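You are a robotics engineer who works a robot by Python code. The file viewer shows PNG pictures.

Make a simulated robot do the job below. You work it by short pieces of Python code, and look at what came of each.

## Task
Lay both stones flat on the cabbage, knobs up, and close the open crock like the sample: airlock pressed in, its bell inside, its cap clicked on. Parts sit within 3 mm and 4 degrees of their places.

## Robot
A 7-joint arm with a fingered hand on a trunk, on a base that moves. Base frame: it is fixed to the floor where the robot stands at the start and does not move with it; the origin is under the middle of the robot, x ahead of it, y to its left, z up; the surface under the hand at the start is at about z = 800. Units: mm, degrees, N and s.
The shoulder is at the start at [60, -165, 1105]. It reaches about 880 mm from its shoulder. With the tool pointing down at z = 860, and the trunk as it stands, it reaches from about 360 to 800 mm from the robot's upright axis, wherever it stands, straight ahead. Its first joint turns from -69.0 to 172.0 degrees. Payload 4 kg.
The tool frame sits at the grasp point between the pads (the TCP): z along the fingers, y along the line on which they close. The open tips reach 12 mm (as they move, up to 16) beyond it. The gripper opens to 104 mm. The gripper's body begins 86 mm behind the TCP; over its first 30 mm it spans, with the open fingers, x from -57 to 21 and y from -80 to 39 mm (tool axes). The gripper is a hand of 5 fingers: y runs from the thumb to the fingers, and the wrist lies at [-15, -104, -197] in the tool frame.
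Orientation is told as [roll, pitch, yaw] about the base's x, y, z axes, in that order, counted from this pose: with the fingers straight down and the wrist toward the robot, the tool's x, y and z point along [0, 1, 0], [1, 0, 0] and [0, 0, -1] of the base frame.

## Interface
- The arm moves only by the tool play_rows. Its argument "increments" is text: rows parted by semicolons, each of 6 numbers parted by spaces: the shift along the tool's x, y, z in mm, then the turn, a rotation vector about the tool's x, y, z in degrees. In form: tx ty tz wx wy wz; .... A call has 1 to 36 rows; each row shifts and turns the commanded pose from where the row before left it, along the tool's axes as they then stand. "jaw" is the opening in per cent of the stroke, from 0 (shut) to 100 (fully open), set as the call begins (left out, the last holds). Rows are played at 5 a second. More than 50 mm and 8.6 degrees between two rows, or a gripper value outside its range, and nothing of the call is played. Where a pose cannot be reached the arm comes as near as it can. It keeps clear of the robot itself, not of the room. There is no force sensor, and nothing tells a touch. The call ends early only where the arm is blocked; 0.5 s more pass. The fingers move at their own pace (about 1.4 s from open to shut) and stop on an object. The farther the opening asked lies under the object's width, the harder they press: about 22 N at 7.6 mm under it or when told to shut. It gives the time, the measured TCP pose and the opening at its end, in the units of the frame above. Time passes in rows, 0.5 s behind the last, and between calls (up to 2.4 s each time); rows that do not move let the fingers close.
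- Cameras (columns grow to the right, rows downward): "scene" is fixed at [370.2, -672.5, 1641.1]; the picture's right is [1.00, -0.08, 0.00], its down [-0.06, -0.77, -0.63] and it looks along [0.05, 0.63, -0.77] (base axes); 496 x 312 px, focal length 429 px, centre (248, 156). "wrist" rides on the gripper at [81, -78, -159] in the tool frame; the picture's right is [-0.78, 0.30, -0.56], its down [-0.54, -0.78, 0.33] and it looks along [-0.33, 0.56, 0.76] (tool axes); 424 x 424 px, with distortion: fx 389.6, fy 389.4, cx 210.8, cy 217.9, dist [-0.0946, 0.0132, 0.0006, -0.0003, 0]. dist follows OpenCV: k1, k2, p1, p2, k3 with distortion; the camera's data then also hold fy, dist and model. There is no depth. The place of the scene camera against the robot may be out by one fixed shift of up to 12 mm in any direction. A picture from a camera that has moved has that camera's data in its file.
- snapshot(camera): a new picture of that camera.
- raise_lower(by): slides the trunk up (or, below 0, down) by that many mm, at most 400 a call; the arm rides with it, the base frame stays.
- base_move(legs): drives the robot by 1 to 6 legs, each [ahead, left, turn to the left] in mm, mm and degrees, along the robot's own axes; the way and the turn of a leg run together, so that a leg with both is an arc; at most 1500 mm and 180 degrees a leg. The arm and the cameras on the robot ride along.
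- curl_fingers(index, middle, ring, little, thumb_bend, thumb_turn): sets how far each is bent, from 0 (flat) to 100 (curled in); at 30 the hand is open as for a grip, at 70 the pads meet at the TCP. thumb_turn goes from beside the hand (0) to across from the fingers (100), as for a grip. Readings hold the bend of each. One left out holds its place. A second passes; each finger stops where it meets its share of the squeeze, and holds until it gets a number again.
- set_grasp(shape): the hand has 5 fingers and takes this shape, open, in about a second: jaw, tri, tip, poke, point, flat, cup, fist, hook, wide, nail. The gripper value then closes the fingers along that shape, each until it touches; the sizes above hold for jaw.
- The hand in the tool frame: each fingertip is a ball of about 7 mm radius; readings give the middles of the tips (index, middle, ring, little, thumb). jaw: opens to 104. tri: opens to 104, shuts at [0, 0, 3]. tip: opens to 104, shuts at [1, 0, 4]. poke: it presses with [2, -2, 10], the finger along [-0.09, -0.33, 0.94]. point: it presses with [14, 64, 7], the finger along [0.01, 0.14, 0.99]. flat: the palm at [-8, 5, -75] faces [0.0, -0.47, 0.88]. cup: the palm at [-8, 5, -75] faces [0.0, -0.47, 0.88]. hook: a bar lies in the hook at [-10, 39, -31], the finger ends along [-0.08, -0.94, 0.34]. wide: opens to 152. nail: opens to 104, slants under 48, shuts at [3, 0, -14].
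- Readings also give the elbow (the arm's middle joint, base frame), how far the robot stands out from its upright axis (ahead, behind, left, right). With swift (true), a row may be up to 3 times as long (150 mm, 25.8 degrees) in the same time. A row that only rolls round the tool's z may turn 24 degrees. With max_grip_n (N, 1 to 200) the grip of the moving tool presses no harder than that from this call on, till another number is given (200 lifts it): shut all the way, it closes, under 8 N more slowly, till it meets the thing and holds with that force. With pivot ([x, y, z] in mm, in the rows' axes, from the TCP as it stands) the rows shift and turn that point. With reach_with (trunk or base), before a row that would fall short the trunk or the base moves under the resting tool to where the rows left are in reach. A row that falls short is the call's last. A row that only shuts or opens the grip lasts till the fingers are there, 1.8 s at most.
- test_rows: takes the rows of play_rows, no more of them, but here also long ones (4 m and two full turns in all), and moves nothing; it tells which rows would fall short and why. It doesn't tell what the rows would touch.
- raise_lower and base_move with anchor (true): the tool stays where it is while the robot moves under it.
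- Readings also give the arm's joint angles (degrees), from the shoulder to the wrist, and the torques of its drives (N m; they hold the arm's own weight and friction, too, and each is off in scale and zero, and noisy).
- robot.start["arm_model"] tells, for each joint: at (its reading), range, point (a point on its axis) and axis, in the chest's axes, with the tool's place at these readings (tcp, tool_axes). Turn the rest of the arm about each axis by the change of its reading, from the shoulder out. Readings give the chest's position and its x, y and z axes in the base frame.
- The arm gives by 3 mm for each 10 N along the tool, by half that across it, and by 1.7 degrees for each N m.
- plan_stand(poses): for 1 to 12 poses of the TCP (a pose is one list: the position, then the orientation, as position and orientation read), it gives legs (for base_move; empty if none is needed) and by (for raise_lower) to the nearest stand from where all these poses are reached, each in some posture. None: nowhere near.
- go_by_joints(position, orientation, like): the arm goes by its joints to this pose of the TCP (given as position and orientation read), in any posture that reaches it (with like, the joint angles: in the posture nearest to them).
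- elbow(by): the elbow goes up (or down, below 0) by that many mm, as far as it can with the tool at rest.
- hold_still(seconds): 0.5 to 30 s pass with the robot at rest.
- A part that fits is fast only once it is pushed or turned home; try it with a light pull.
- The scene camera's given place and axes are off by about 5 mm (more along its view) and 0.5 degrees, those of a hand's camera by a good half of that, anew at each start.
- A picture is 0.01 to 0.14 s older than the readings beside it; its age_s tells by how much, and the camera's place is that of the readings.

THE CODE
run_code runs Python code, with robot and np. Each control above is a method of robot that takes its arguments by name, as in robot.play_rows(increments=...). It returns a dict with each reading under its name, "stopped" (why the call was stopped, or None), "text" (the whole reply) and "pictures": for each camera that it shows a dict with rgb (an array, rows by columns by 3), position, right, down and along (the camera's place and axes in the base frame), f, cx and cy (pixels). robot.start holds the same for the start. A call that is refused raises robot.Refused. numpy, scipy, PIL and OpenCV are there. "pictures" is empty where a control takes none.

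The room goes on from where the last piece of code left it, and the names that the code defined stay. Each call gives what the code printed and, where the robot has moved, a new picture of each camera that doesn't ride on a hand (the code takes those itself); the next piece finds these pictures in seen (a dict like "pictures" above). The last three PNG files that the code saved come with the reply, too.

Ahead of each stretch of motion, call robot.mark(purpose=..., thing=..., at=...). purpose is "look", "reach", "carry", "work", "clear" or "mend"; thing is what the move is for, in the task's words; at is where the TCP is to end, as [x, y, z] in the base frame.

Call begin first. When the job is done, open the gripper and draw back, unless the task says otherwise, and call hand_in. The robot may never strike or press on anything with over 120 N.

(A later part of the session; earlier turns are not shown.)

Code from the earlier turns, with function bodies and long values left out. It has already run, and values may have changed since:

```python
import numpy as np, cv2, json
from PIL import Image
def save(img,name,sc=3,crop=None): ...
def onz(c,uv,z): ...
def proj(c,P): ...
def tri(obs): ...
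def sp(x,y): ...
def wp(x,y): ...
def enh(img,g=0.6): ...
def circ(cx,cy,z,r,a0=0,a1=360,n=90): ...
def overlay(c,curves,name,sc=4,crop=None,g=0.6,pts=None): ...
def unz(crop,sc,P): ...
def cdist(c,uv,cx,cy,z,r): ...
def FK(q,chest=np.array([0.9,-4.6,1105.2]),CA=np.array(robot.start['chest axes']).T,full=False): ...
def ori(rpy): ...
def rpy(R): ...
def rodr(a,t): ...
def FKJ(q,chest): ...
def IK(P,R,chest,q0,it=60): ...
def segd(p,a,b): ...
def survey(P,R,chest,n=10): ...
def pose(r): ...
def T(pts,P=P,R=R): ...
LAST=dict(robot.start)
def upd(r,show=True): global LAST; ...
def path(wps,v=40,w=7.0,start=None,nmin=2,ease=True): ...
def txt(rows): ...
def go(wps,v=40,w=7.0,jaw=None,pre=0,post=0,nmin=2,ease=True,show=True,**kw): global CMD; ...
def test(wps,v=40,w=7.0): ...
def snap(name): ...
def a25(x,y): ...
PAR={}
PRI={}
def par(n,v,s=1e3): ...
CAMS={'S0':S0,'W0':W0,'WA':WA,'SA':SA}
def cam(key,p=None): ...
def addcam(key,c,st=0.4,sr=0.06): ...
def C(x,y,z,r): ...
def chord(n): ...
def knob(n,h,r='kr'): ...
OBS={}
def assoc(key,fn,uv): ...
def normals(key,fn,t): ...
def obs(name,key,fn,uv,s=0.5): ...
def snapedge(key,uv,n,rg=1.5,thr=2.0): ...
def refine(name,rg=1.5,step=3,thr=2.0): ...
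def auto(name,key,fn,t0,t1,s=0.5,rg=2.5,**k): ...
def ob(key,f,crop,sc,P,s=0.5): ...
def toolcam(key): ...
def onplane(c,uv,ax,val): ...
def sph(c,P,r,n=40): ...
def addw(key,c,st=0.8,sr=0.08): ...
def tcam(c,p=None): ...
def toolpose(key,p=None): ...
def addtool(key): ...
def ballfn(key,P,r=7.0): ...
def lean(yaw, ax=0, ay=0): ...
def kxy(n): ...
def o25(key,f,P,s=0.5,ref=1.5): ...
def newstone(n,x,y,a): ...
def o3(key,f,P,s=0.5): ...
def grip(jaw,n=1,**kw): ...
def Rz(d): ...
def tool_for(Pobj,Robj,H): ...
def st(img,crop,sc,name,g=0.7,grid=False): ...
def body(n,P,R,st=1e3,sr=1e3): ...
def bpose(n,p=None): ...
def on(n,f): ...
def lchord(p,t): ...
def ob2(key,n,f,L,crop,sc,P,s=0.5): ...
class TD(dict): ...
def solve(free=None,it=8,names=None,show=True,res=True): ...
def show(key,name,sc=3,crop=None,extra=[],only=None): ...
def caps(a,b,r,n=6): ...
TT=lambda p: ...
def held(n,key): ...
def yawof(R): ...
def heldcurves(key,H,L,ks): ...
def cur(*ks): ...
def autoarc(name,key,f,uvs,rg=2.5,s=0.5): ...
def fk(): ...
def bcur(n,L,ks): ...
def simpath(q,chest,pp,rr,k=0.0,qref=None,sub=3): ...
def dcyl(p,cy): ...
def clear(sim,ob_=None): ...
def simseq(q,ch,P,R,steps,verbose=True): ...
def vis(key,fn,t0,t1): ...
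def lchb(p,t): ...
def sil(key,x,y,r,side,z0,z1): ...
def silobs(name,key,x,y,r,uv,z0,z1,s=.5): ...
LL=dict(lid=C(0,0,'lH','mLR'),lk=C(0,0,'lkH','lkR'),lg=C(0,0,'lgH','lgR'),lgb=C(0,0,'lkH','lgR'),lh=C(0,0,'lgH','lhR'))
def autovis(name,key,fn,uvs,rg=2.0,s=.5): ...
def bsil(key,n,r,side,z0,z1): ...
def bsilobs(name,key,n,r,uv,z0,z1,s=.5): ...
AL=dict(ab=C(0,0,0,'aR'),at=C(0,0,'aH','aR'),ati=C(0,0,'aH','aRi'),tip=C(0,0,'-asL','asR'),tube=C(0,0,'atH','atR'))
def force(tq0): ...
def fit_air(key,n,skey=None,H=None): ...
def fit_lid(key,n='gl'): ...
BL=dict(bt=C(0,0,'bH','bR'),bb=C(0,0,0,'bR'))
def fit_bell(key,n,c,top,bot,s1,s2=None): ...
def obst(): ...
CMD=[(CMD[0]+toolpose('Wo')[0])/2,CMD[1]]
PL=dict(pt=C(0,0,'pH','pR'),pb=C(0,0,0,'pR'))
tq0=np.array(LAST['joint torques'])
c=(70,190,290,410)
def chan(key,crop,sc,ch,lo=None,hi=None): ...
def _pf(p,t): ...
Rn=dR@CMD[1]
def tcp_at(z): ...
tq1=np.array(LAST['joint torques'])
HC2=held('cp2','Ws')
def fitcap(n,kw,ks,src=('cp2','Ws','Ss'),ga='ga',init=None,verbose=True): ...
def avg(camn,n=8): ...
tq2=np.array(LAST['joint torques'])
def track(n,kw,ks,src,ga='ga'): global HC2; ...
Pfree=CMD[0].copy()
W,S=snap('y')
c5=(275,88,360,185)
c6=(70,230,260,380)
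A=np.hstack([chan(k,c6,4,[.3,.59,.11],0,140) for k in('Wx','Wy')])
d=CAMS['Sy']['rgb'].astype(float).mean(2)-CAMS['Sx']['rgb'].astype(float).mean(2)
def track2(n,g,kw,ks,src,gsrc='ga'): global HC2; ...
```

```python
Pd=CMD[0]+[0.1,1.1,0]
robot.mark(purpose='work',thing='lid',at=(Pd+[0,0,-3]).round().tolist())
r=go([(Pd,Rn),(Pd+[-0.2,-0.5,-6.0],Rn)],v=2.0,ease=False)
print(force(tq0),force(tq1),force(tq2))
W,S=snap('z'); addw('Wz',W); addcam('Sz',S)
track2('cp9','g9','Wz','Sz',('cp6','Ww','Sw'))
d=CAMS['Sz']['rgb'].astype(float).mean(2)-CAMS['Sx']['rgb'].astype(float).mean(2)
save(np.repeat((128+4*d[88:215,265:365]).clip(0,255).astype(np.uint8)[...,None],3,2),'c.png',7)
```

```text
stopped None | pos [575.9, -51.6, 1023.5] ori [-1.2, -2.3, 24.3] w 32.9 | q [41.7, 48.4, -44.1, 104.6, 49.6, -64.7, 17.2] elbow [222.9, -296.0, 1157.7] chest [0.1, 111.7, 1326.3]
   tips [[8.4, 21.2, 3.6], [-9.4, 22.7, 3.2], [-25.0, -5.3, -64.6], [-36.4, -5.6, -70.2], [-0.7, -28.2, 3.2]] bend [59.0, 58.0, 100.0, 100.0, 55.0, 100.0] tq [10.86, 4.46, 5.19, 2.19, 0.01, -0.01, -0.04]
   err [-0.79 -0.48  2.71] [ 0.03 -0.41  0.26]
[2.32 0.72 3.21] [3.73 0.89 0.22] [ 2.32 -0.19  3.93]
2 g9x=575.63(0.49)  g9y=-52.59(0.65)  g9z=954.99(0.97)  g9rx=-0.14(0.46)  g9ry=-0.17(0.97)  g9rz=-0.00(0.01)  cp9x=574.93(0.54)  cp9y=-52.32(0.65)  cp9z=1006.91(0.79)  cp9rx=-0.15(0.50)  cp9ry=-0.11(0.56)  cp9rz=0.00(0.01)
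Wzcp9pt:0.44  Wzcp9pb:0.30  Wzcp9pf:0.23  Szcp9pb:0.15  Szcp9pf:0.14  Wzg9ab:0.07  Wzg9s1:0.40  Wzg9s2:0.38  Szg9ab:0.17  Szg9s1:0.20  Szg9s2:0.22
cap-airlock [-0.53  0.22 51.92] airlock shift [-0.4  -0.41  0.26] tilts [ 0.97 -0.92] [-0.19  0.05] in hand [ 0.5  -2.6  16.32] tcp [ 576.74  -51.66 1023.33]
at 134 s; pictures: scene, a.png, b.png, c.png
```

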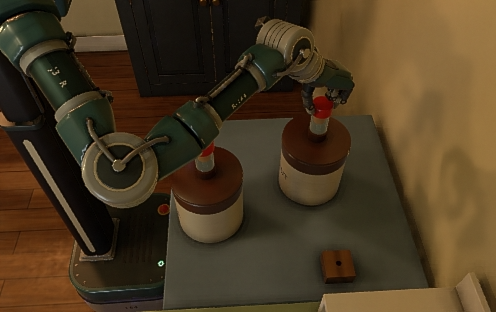

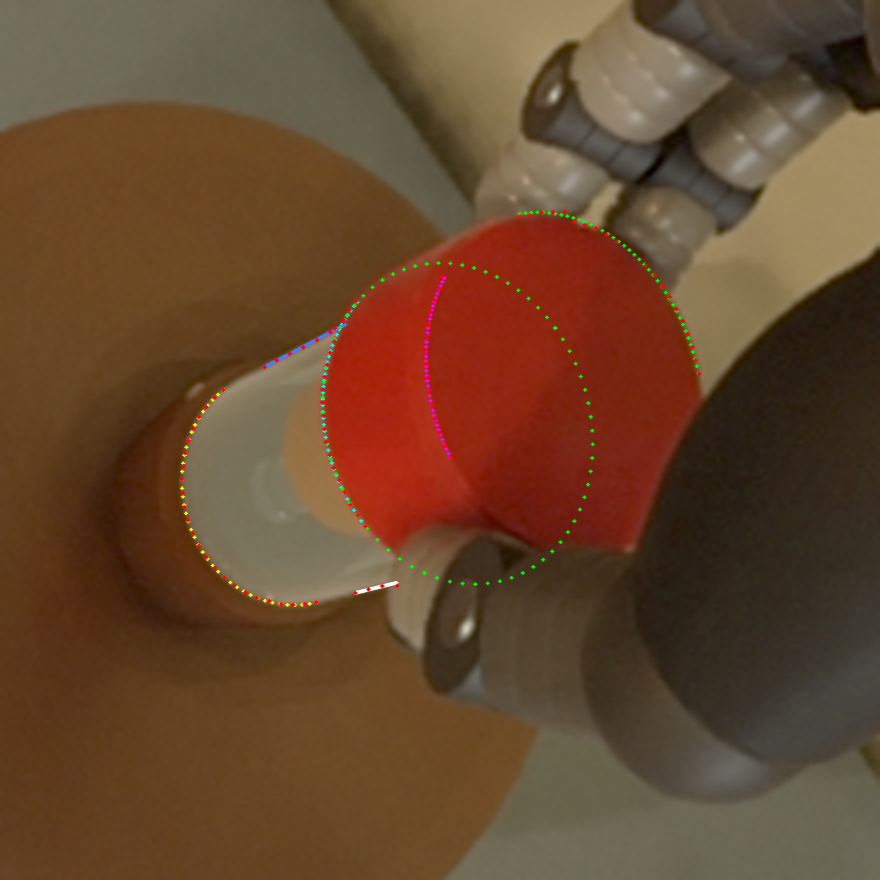

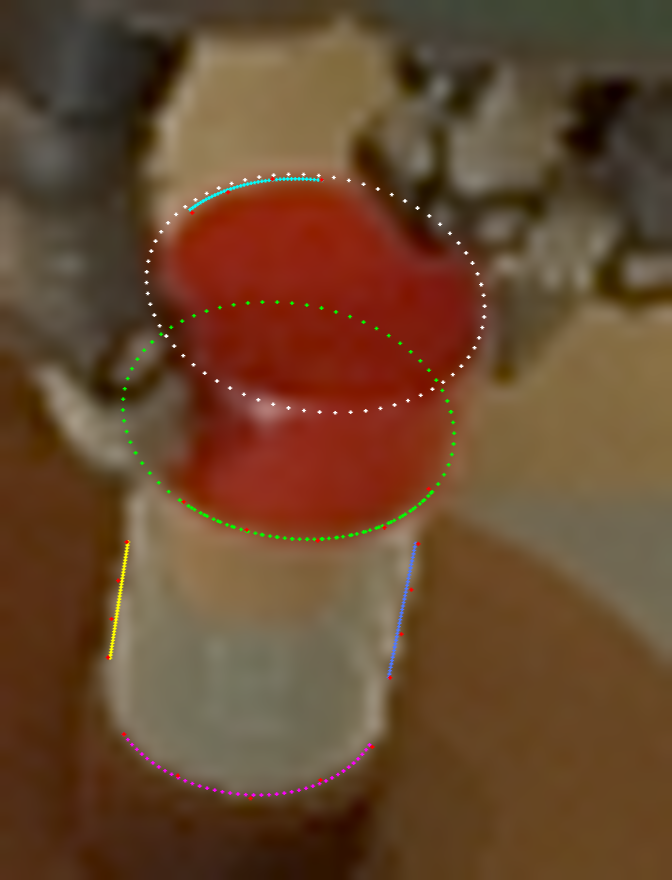

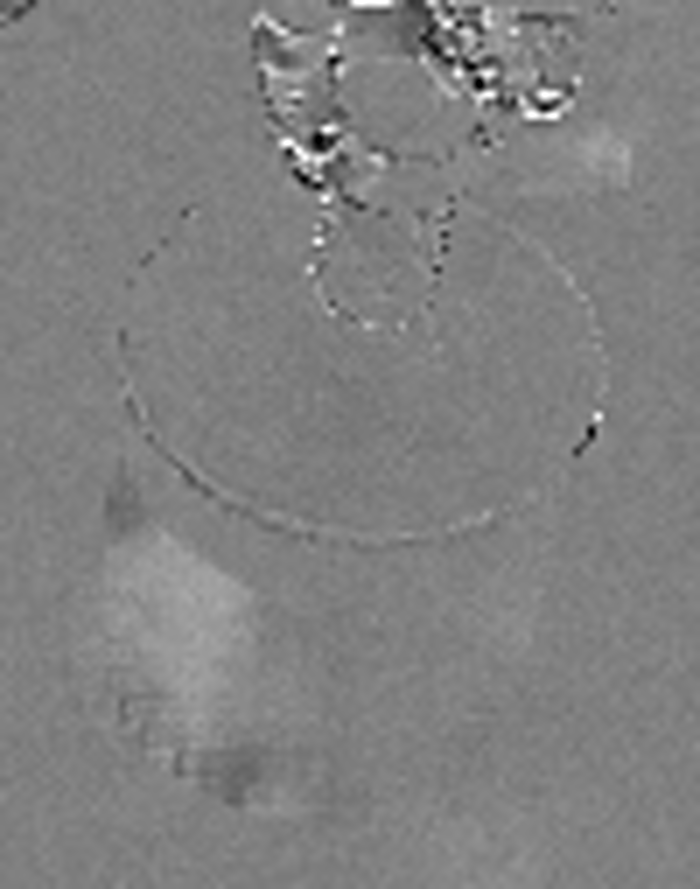

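```python
P0=CMD[0].copy()
wr=[(P0+[0,0,45],Rn),(P0+[-15,-8,95],Rn),(P0+[-70,-35,135],Rn)]
simseq(LAST['joint angles'],LAST['chest position'],CMD[0],CMD[1],[('go',wr)])
rows,pp,rr=path(wr,28,7); t=robot.test_rows(increments=txt(rows))['text'];print(t)
if t.startswith('every row'):
    robot.mark(purpose='clear',thing='cap',at=wr[-1][0].round().tolist())
    r=grip(66)
    if r['gripper_width']>58:
        r=go(wr,v=28)
        W,S=snap('aa'); addw('Waa',W); addcam('Saa',S)
        save(enh(W),'a.png',2)
        st(S,(160,85,370,255),5,'b.png')
```

```text
go ([(17, 'hand', 'collar', 0), (112, 'hand', 'crock', 0), (125, 'fore', 'scap', 0)], 'jm 23', 'q', array([ 48.,  62., -34., 121.,  66., -78.,  21.]), 'elb', array([ 198., -343., 1224.]))
every row is in reach
fingertips at the last pose, as now bent (base frame): [[522.0, -70.0, 1153.0], [531.0, -86.0, 1152.0], [509.0, -112.0, 1220.0], [513.0, -123.0, 1226.0], [481.0, -99.0, 1151.0]]
stopped None | pos [575.3, -52.1, 1018.5] ori [-1.3, -2.1, 24.3] w 68.3 | q [41.6, 48.4, -44.2, 104.5, 49.5, -64.7, 17.2] elbow [222.6, -297.0, 1156.9] chest [0.1, 111.5, 1326.2]
   tips [[8.9, 41.0, 3.4], [-9.3, 42.2, 3.9], [-24.6, -7.5, -55.9], [-36.3, -8.0, -61.7], [0.4, -43.0, 3.2]] bend [44.0, 43.0, 95.0, 96.0, 44.0, 99.0] tq [14.6, 3.54, 6.68, 2.33, -0.24, 0.54, -0.03]
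stopped None | pos [506.6, -86.6, 1154.4] ori [-1.4, -2.3, 24.2] w 68.3 | q [48.4, 61.9, -34.9, 120.9, 65.7, -77.7, 21.8] elbow [195.2, -344.7, 1225.0] chest [-0.1, 110.9, 1326.4]
   tips [[8.9, 41.0, 3.4], [-9.3, 42.2, 3.9], [-24.6, -7.5, -55.9], [-36.3, -8.0, -61.7], [0.4, -43.0, 3.2]] bend [44.0, 43.0, 95.0, 96.0, 44.0, 99.0] tq [11.43, 4.87, 6.86, 0.11, -0.11, 0.49, 0.06]
   err [-0.09 -0.48 -1.39] [-0.16 -0.49  0.15]
at 139 s; pictures: scene, a.png, b.png
```

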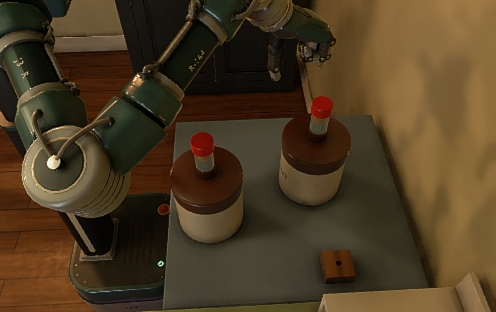

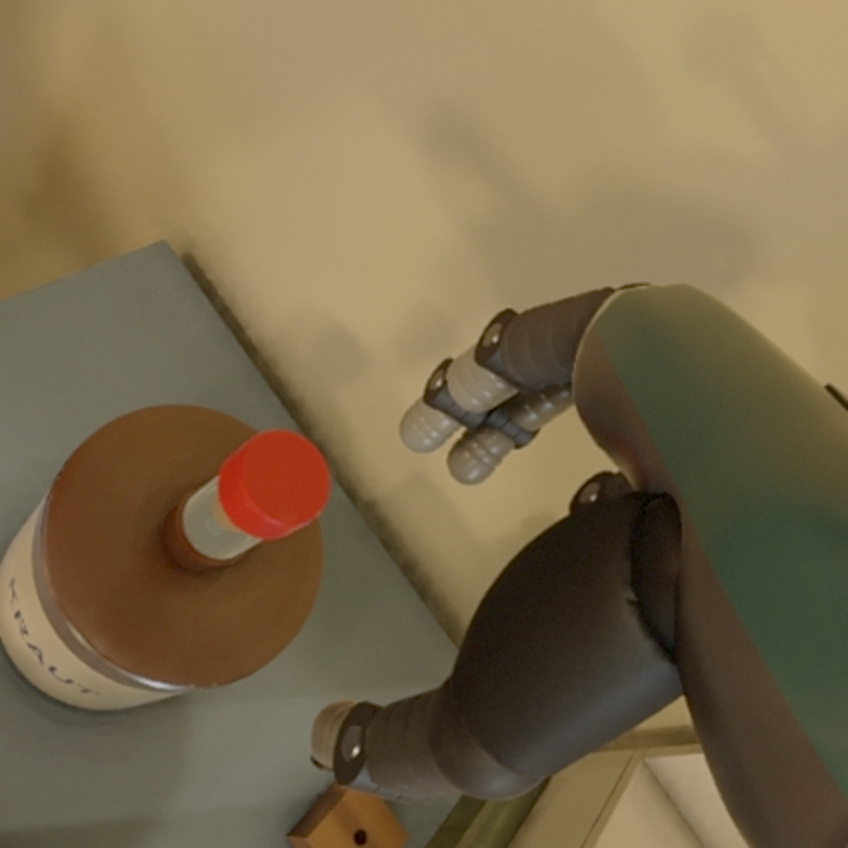

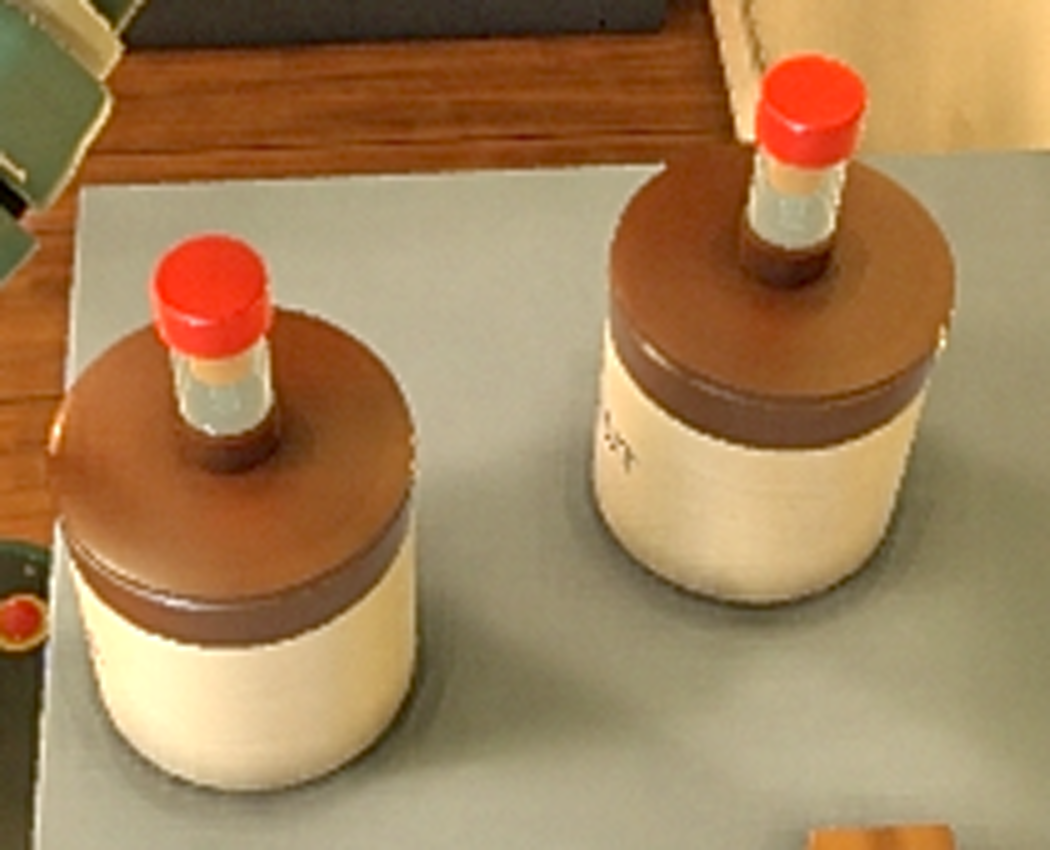

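```python
def addfit(key,n,L,f,t0,t1,N=12):
    fn=on(n,L[f]);t=np.linspace(t0,t1,N);obs(key+n+f,key,fn,proj(cam(key),fn(PAR,t)),0.5);return key+n+f
body('fc',bpose('cp9')[0],np.eye(3),st=3,sr=3);PRI['fcrz']=(0,.01)
body('fa',bpose('g9')[0],np.eye(3),st=3,sr=1.5);PRI['farz']=(0,.01)
body('fl',bpose('gl2')[0]+[-.4,-.4,0],np.eye(3),st=3,sr=1.5);PRI['flrz']=(0,.01)
print(PL['pb'](PAR,np.array([0,90.])))
new=[]
for key in('Waa','Saa'):
    v=cam(key)['position'][:2]-bpose('fc')[0][:2];a=np.degrees(np.arctan2(v[1],v[0]))
    new+=[addfit(key,'fc',PL,'pb',a-60,a+60),addfit(key,'fc',PL,'pt' if key[0]=='W' else 'pf',a+110,a+250),addfit(key,'fa',AL,'ab',a-60,a+60)]
    if key[0]=='W': new+=[addfit(key,'fc',PL,'pf',a-50,a+50)]
    if key[0]=='W':
        new+=[addfit(key,'fl',LL,'lid',a+90,a+160)]
        fn=on('fl',LL['lid']);obs(key+'fl2',key,fn,proj(cam(key),fn(PAR,np.linspace(a-140,a-85,10))),.5);new.append(key+'fl2')
    else:
        new+=[addfit(key,'fl',LL,'lid',a+90,a+140)]
        fn=on('fl',LL['lid']);obs(key+'fl2',key,fn,proj(cam(key),fn(PAR,np.linspace(a-130,a-90,10))),.5);new.append(key+'fl2')
for i,rg in enumerate((2,1.5,1.0)):
    for k in new: refine(k,rg)
    solve(show=('fc','fa','fl','cx','cy','mP','mab','mL','zT') if i==2 else False,res=('Waa','Saa'))
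print('cap above cup bottom',PAR['fcz']-PAR['faz'],'sample',PAR['mP']-PAR['mab'])
print('cap above table',PAR['fcz']-PAR['zT'],'sample',PAR['mP'],' cup bottom',PAR['faz']-PAR['zT'],'sample',PAR['mab'])
show('Waa','a.png',5,(0,190,180,365),extra=bcur('b3',BL,[k for k in BL][:2]))
show('Saa','b.png',8,(270,88,360,215))
S0=CAMS['S0']['rgb'].astype(float).mean(2);S1=CAMS['Saa']['rgb'].astype(float).mean(2)
save(np.repeat((128+3*(S1-S0)[90:312,150:440]).clip(0,255).astype(np.uint8)[...,None],3,2),'c.png',3)
```

```text
[[21.4  0.   0. ]
 [ 0.  21.4  0. ]]
2 zT=761.22(0.53)  cx=575.34(0.21)  cy=-52.92(0.21)  mL=163.79(0.36)  mLR=75.98(0.10)  mP=245.06(0.42)  mab=193.35(0.43)  fcx=574.55(0.54)  fcy=-52.28(0.69)  fcz=1006.92(0.83)  fcrx=0.70(0.69)  fcry=1.40(0.63)  fcrz=0.00(0.01)  fax=575.32(0.62)  fay=-52.49(0.73)  faz=955.06(1.18)  farx=-0.07(1.47)  fary=0.03(1.46)  farz=-0.00(0.01)  flx=575.72(0.55)  fly=-52.51(0.74)  flz=913.40(0.89)  flrx=0.11(0.59)  flry=-0.14(0.87)  flrz=0.00(0.01)
Waab:0.10  Waat:0.12  Waati:0.15  Waatube:0.28  Waas1:0.06  Waas2:0.10  Waat1:0.85  Waat2:1.17  Waafcpb:0.40  Waafcpt:0.24  Waafaab:0.09  Waafcpf:0.22  Waafllid:0.18  Waafl2:0.11  Saafcpb:0.55  Saafcpf:0.26  Saafaab:0.10  Saafllid:0.11  Saafl2:0.12
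cap above cup bottom 51.86365688024978 sample 51.71761335795841
cap above table 245.69449521904846 sample 245.0643562143071  cup bottom 193.83083833879869 sample 193.3467428563487
at 139 s; pictures: a.png, b.png, c.png
```

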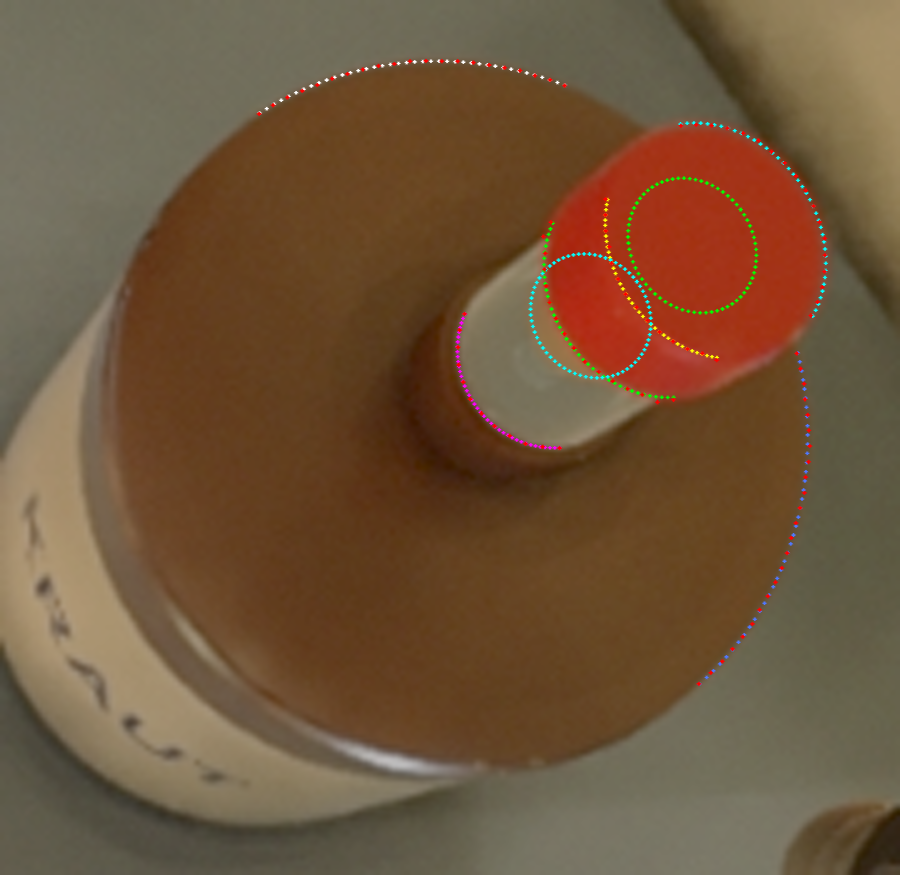

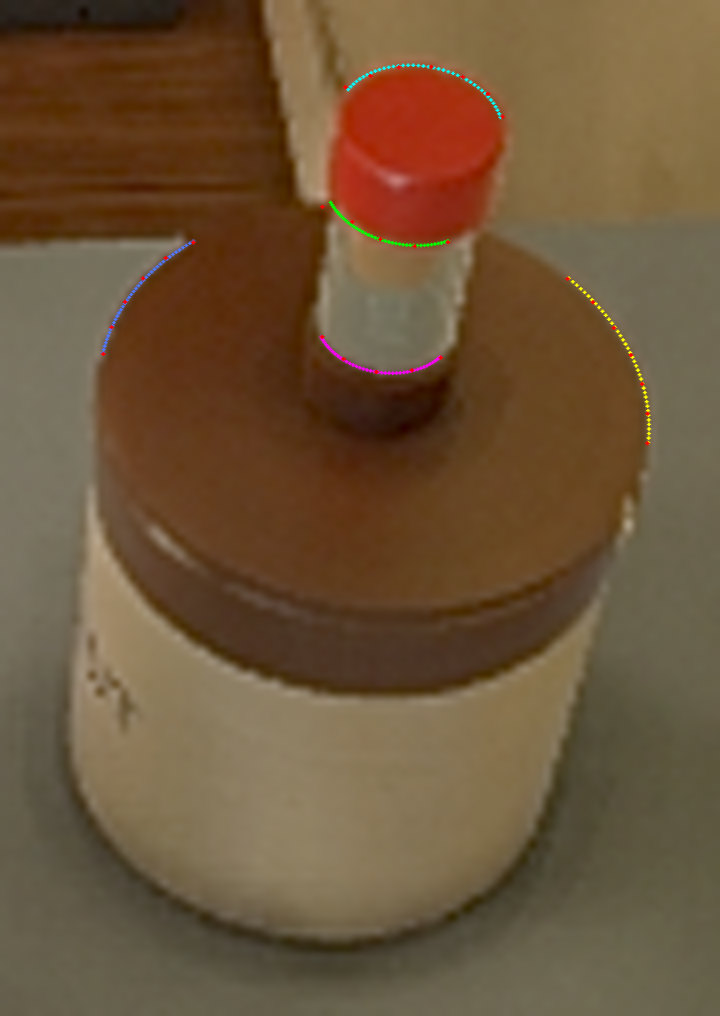

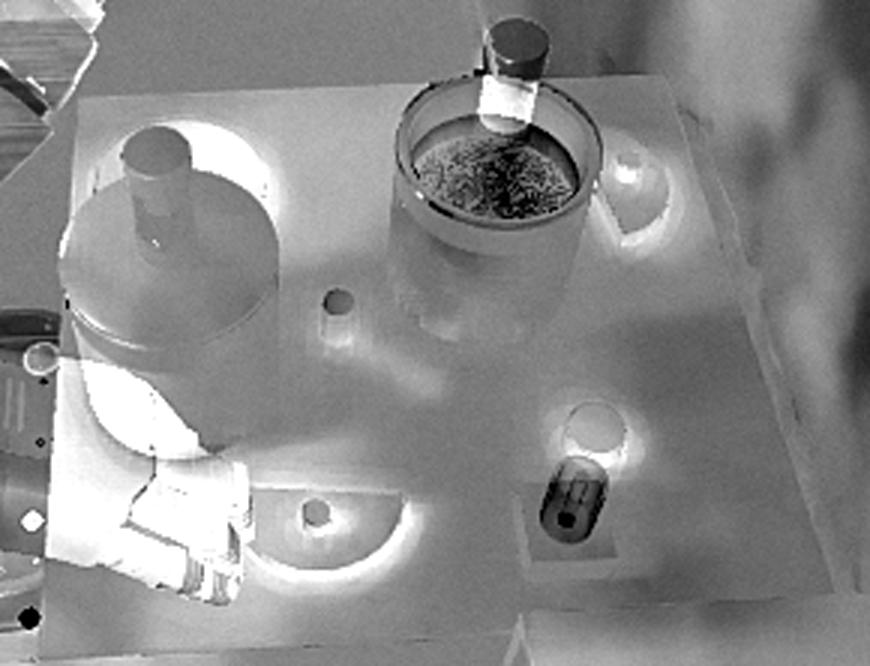

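Request:
hand_in()

```text
Handed in.
```

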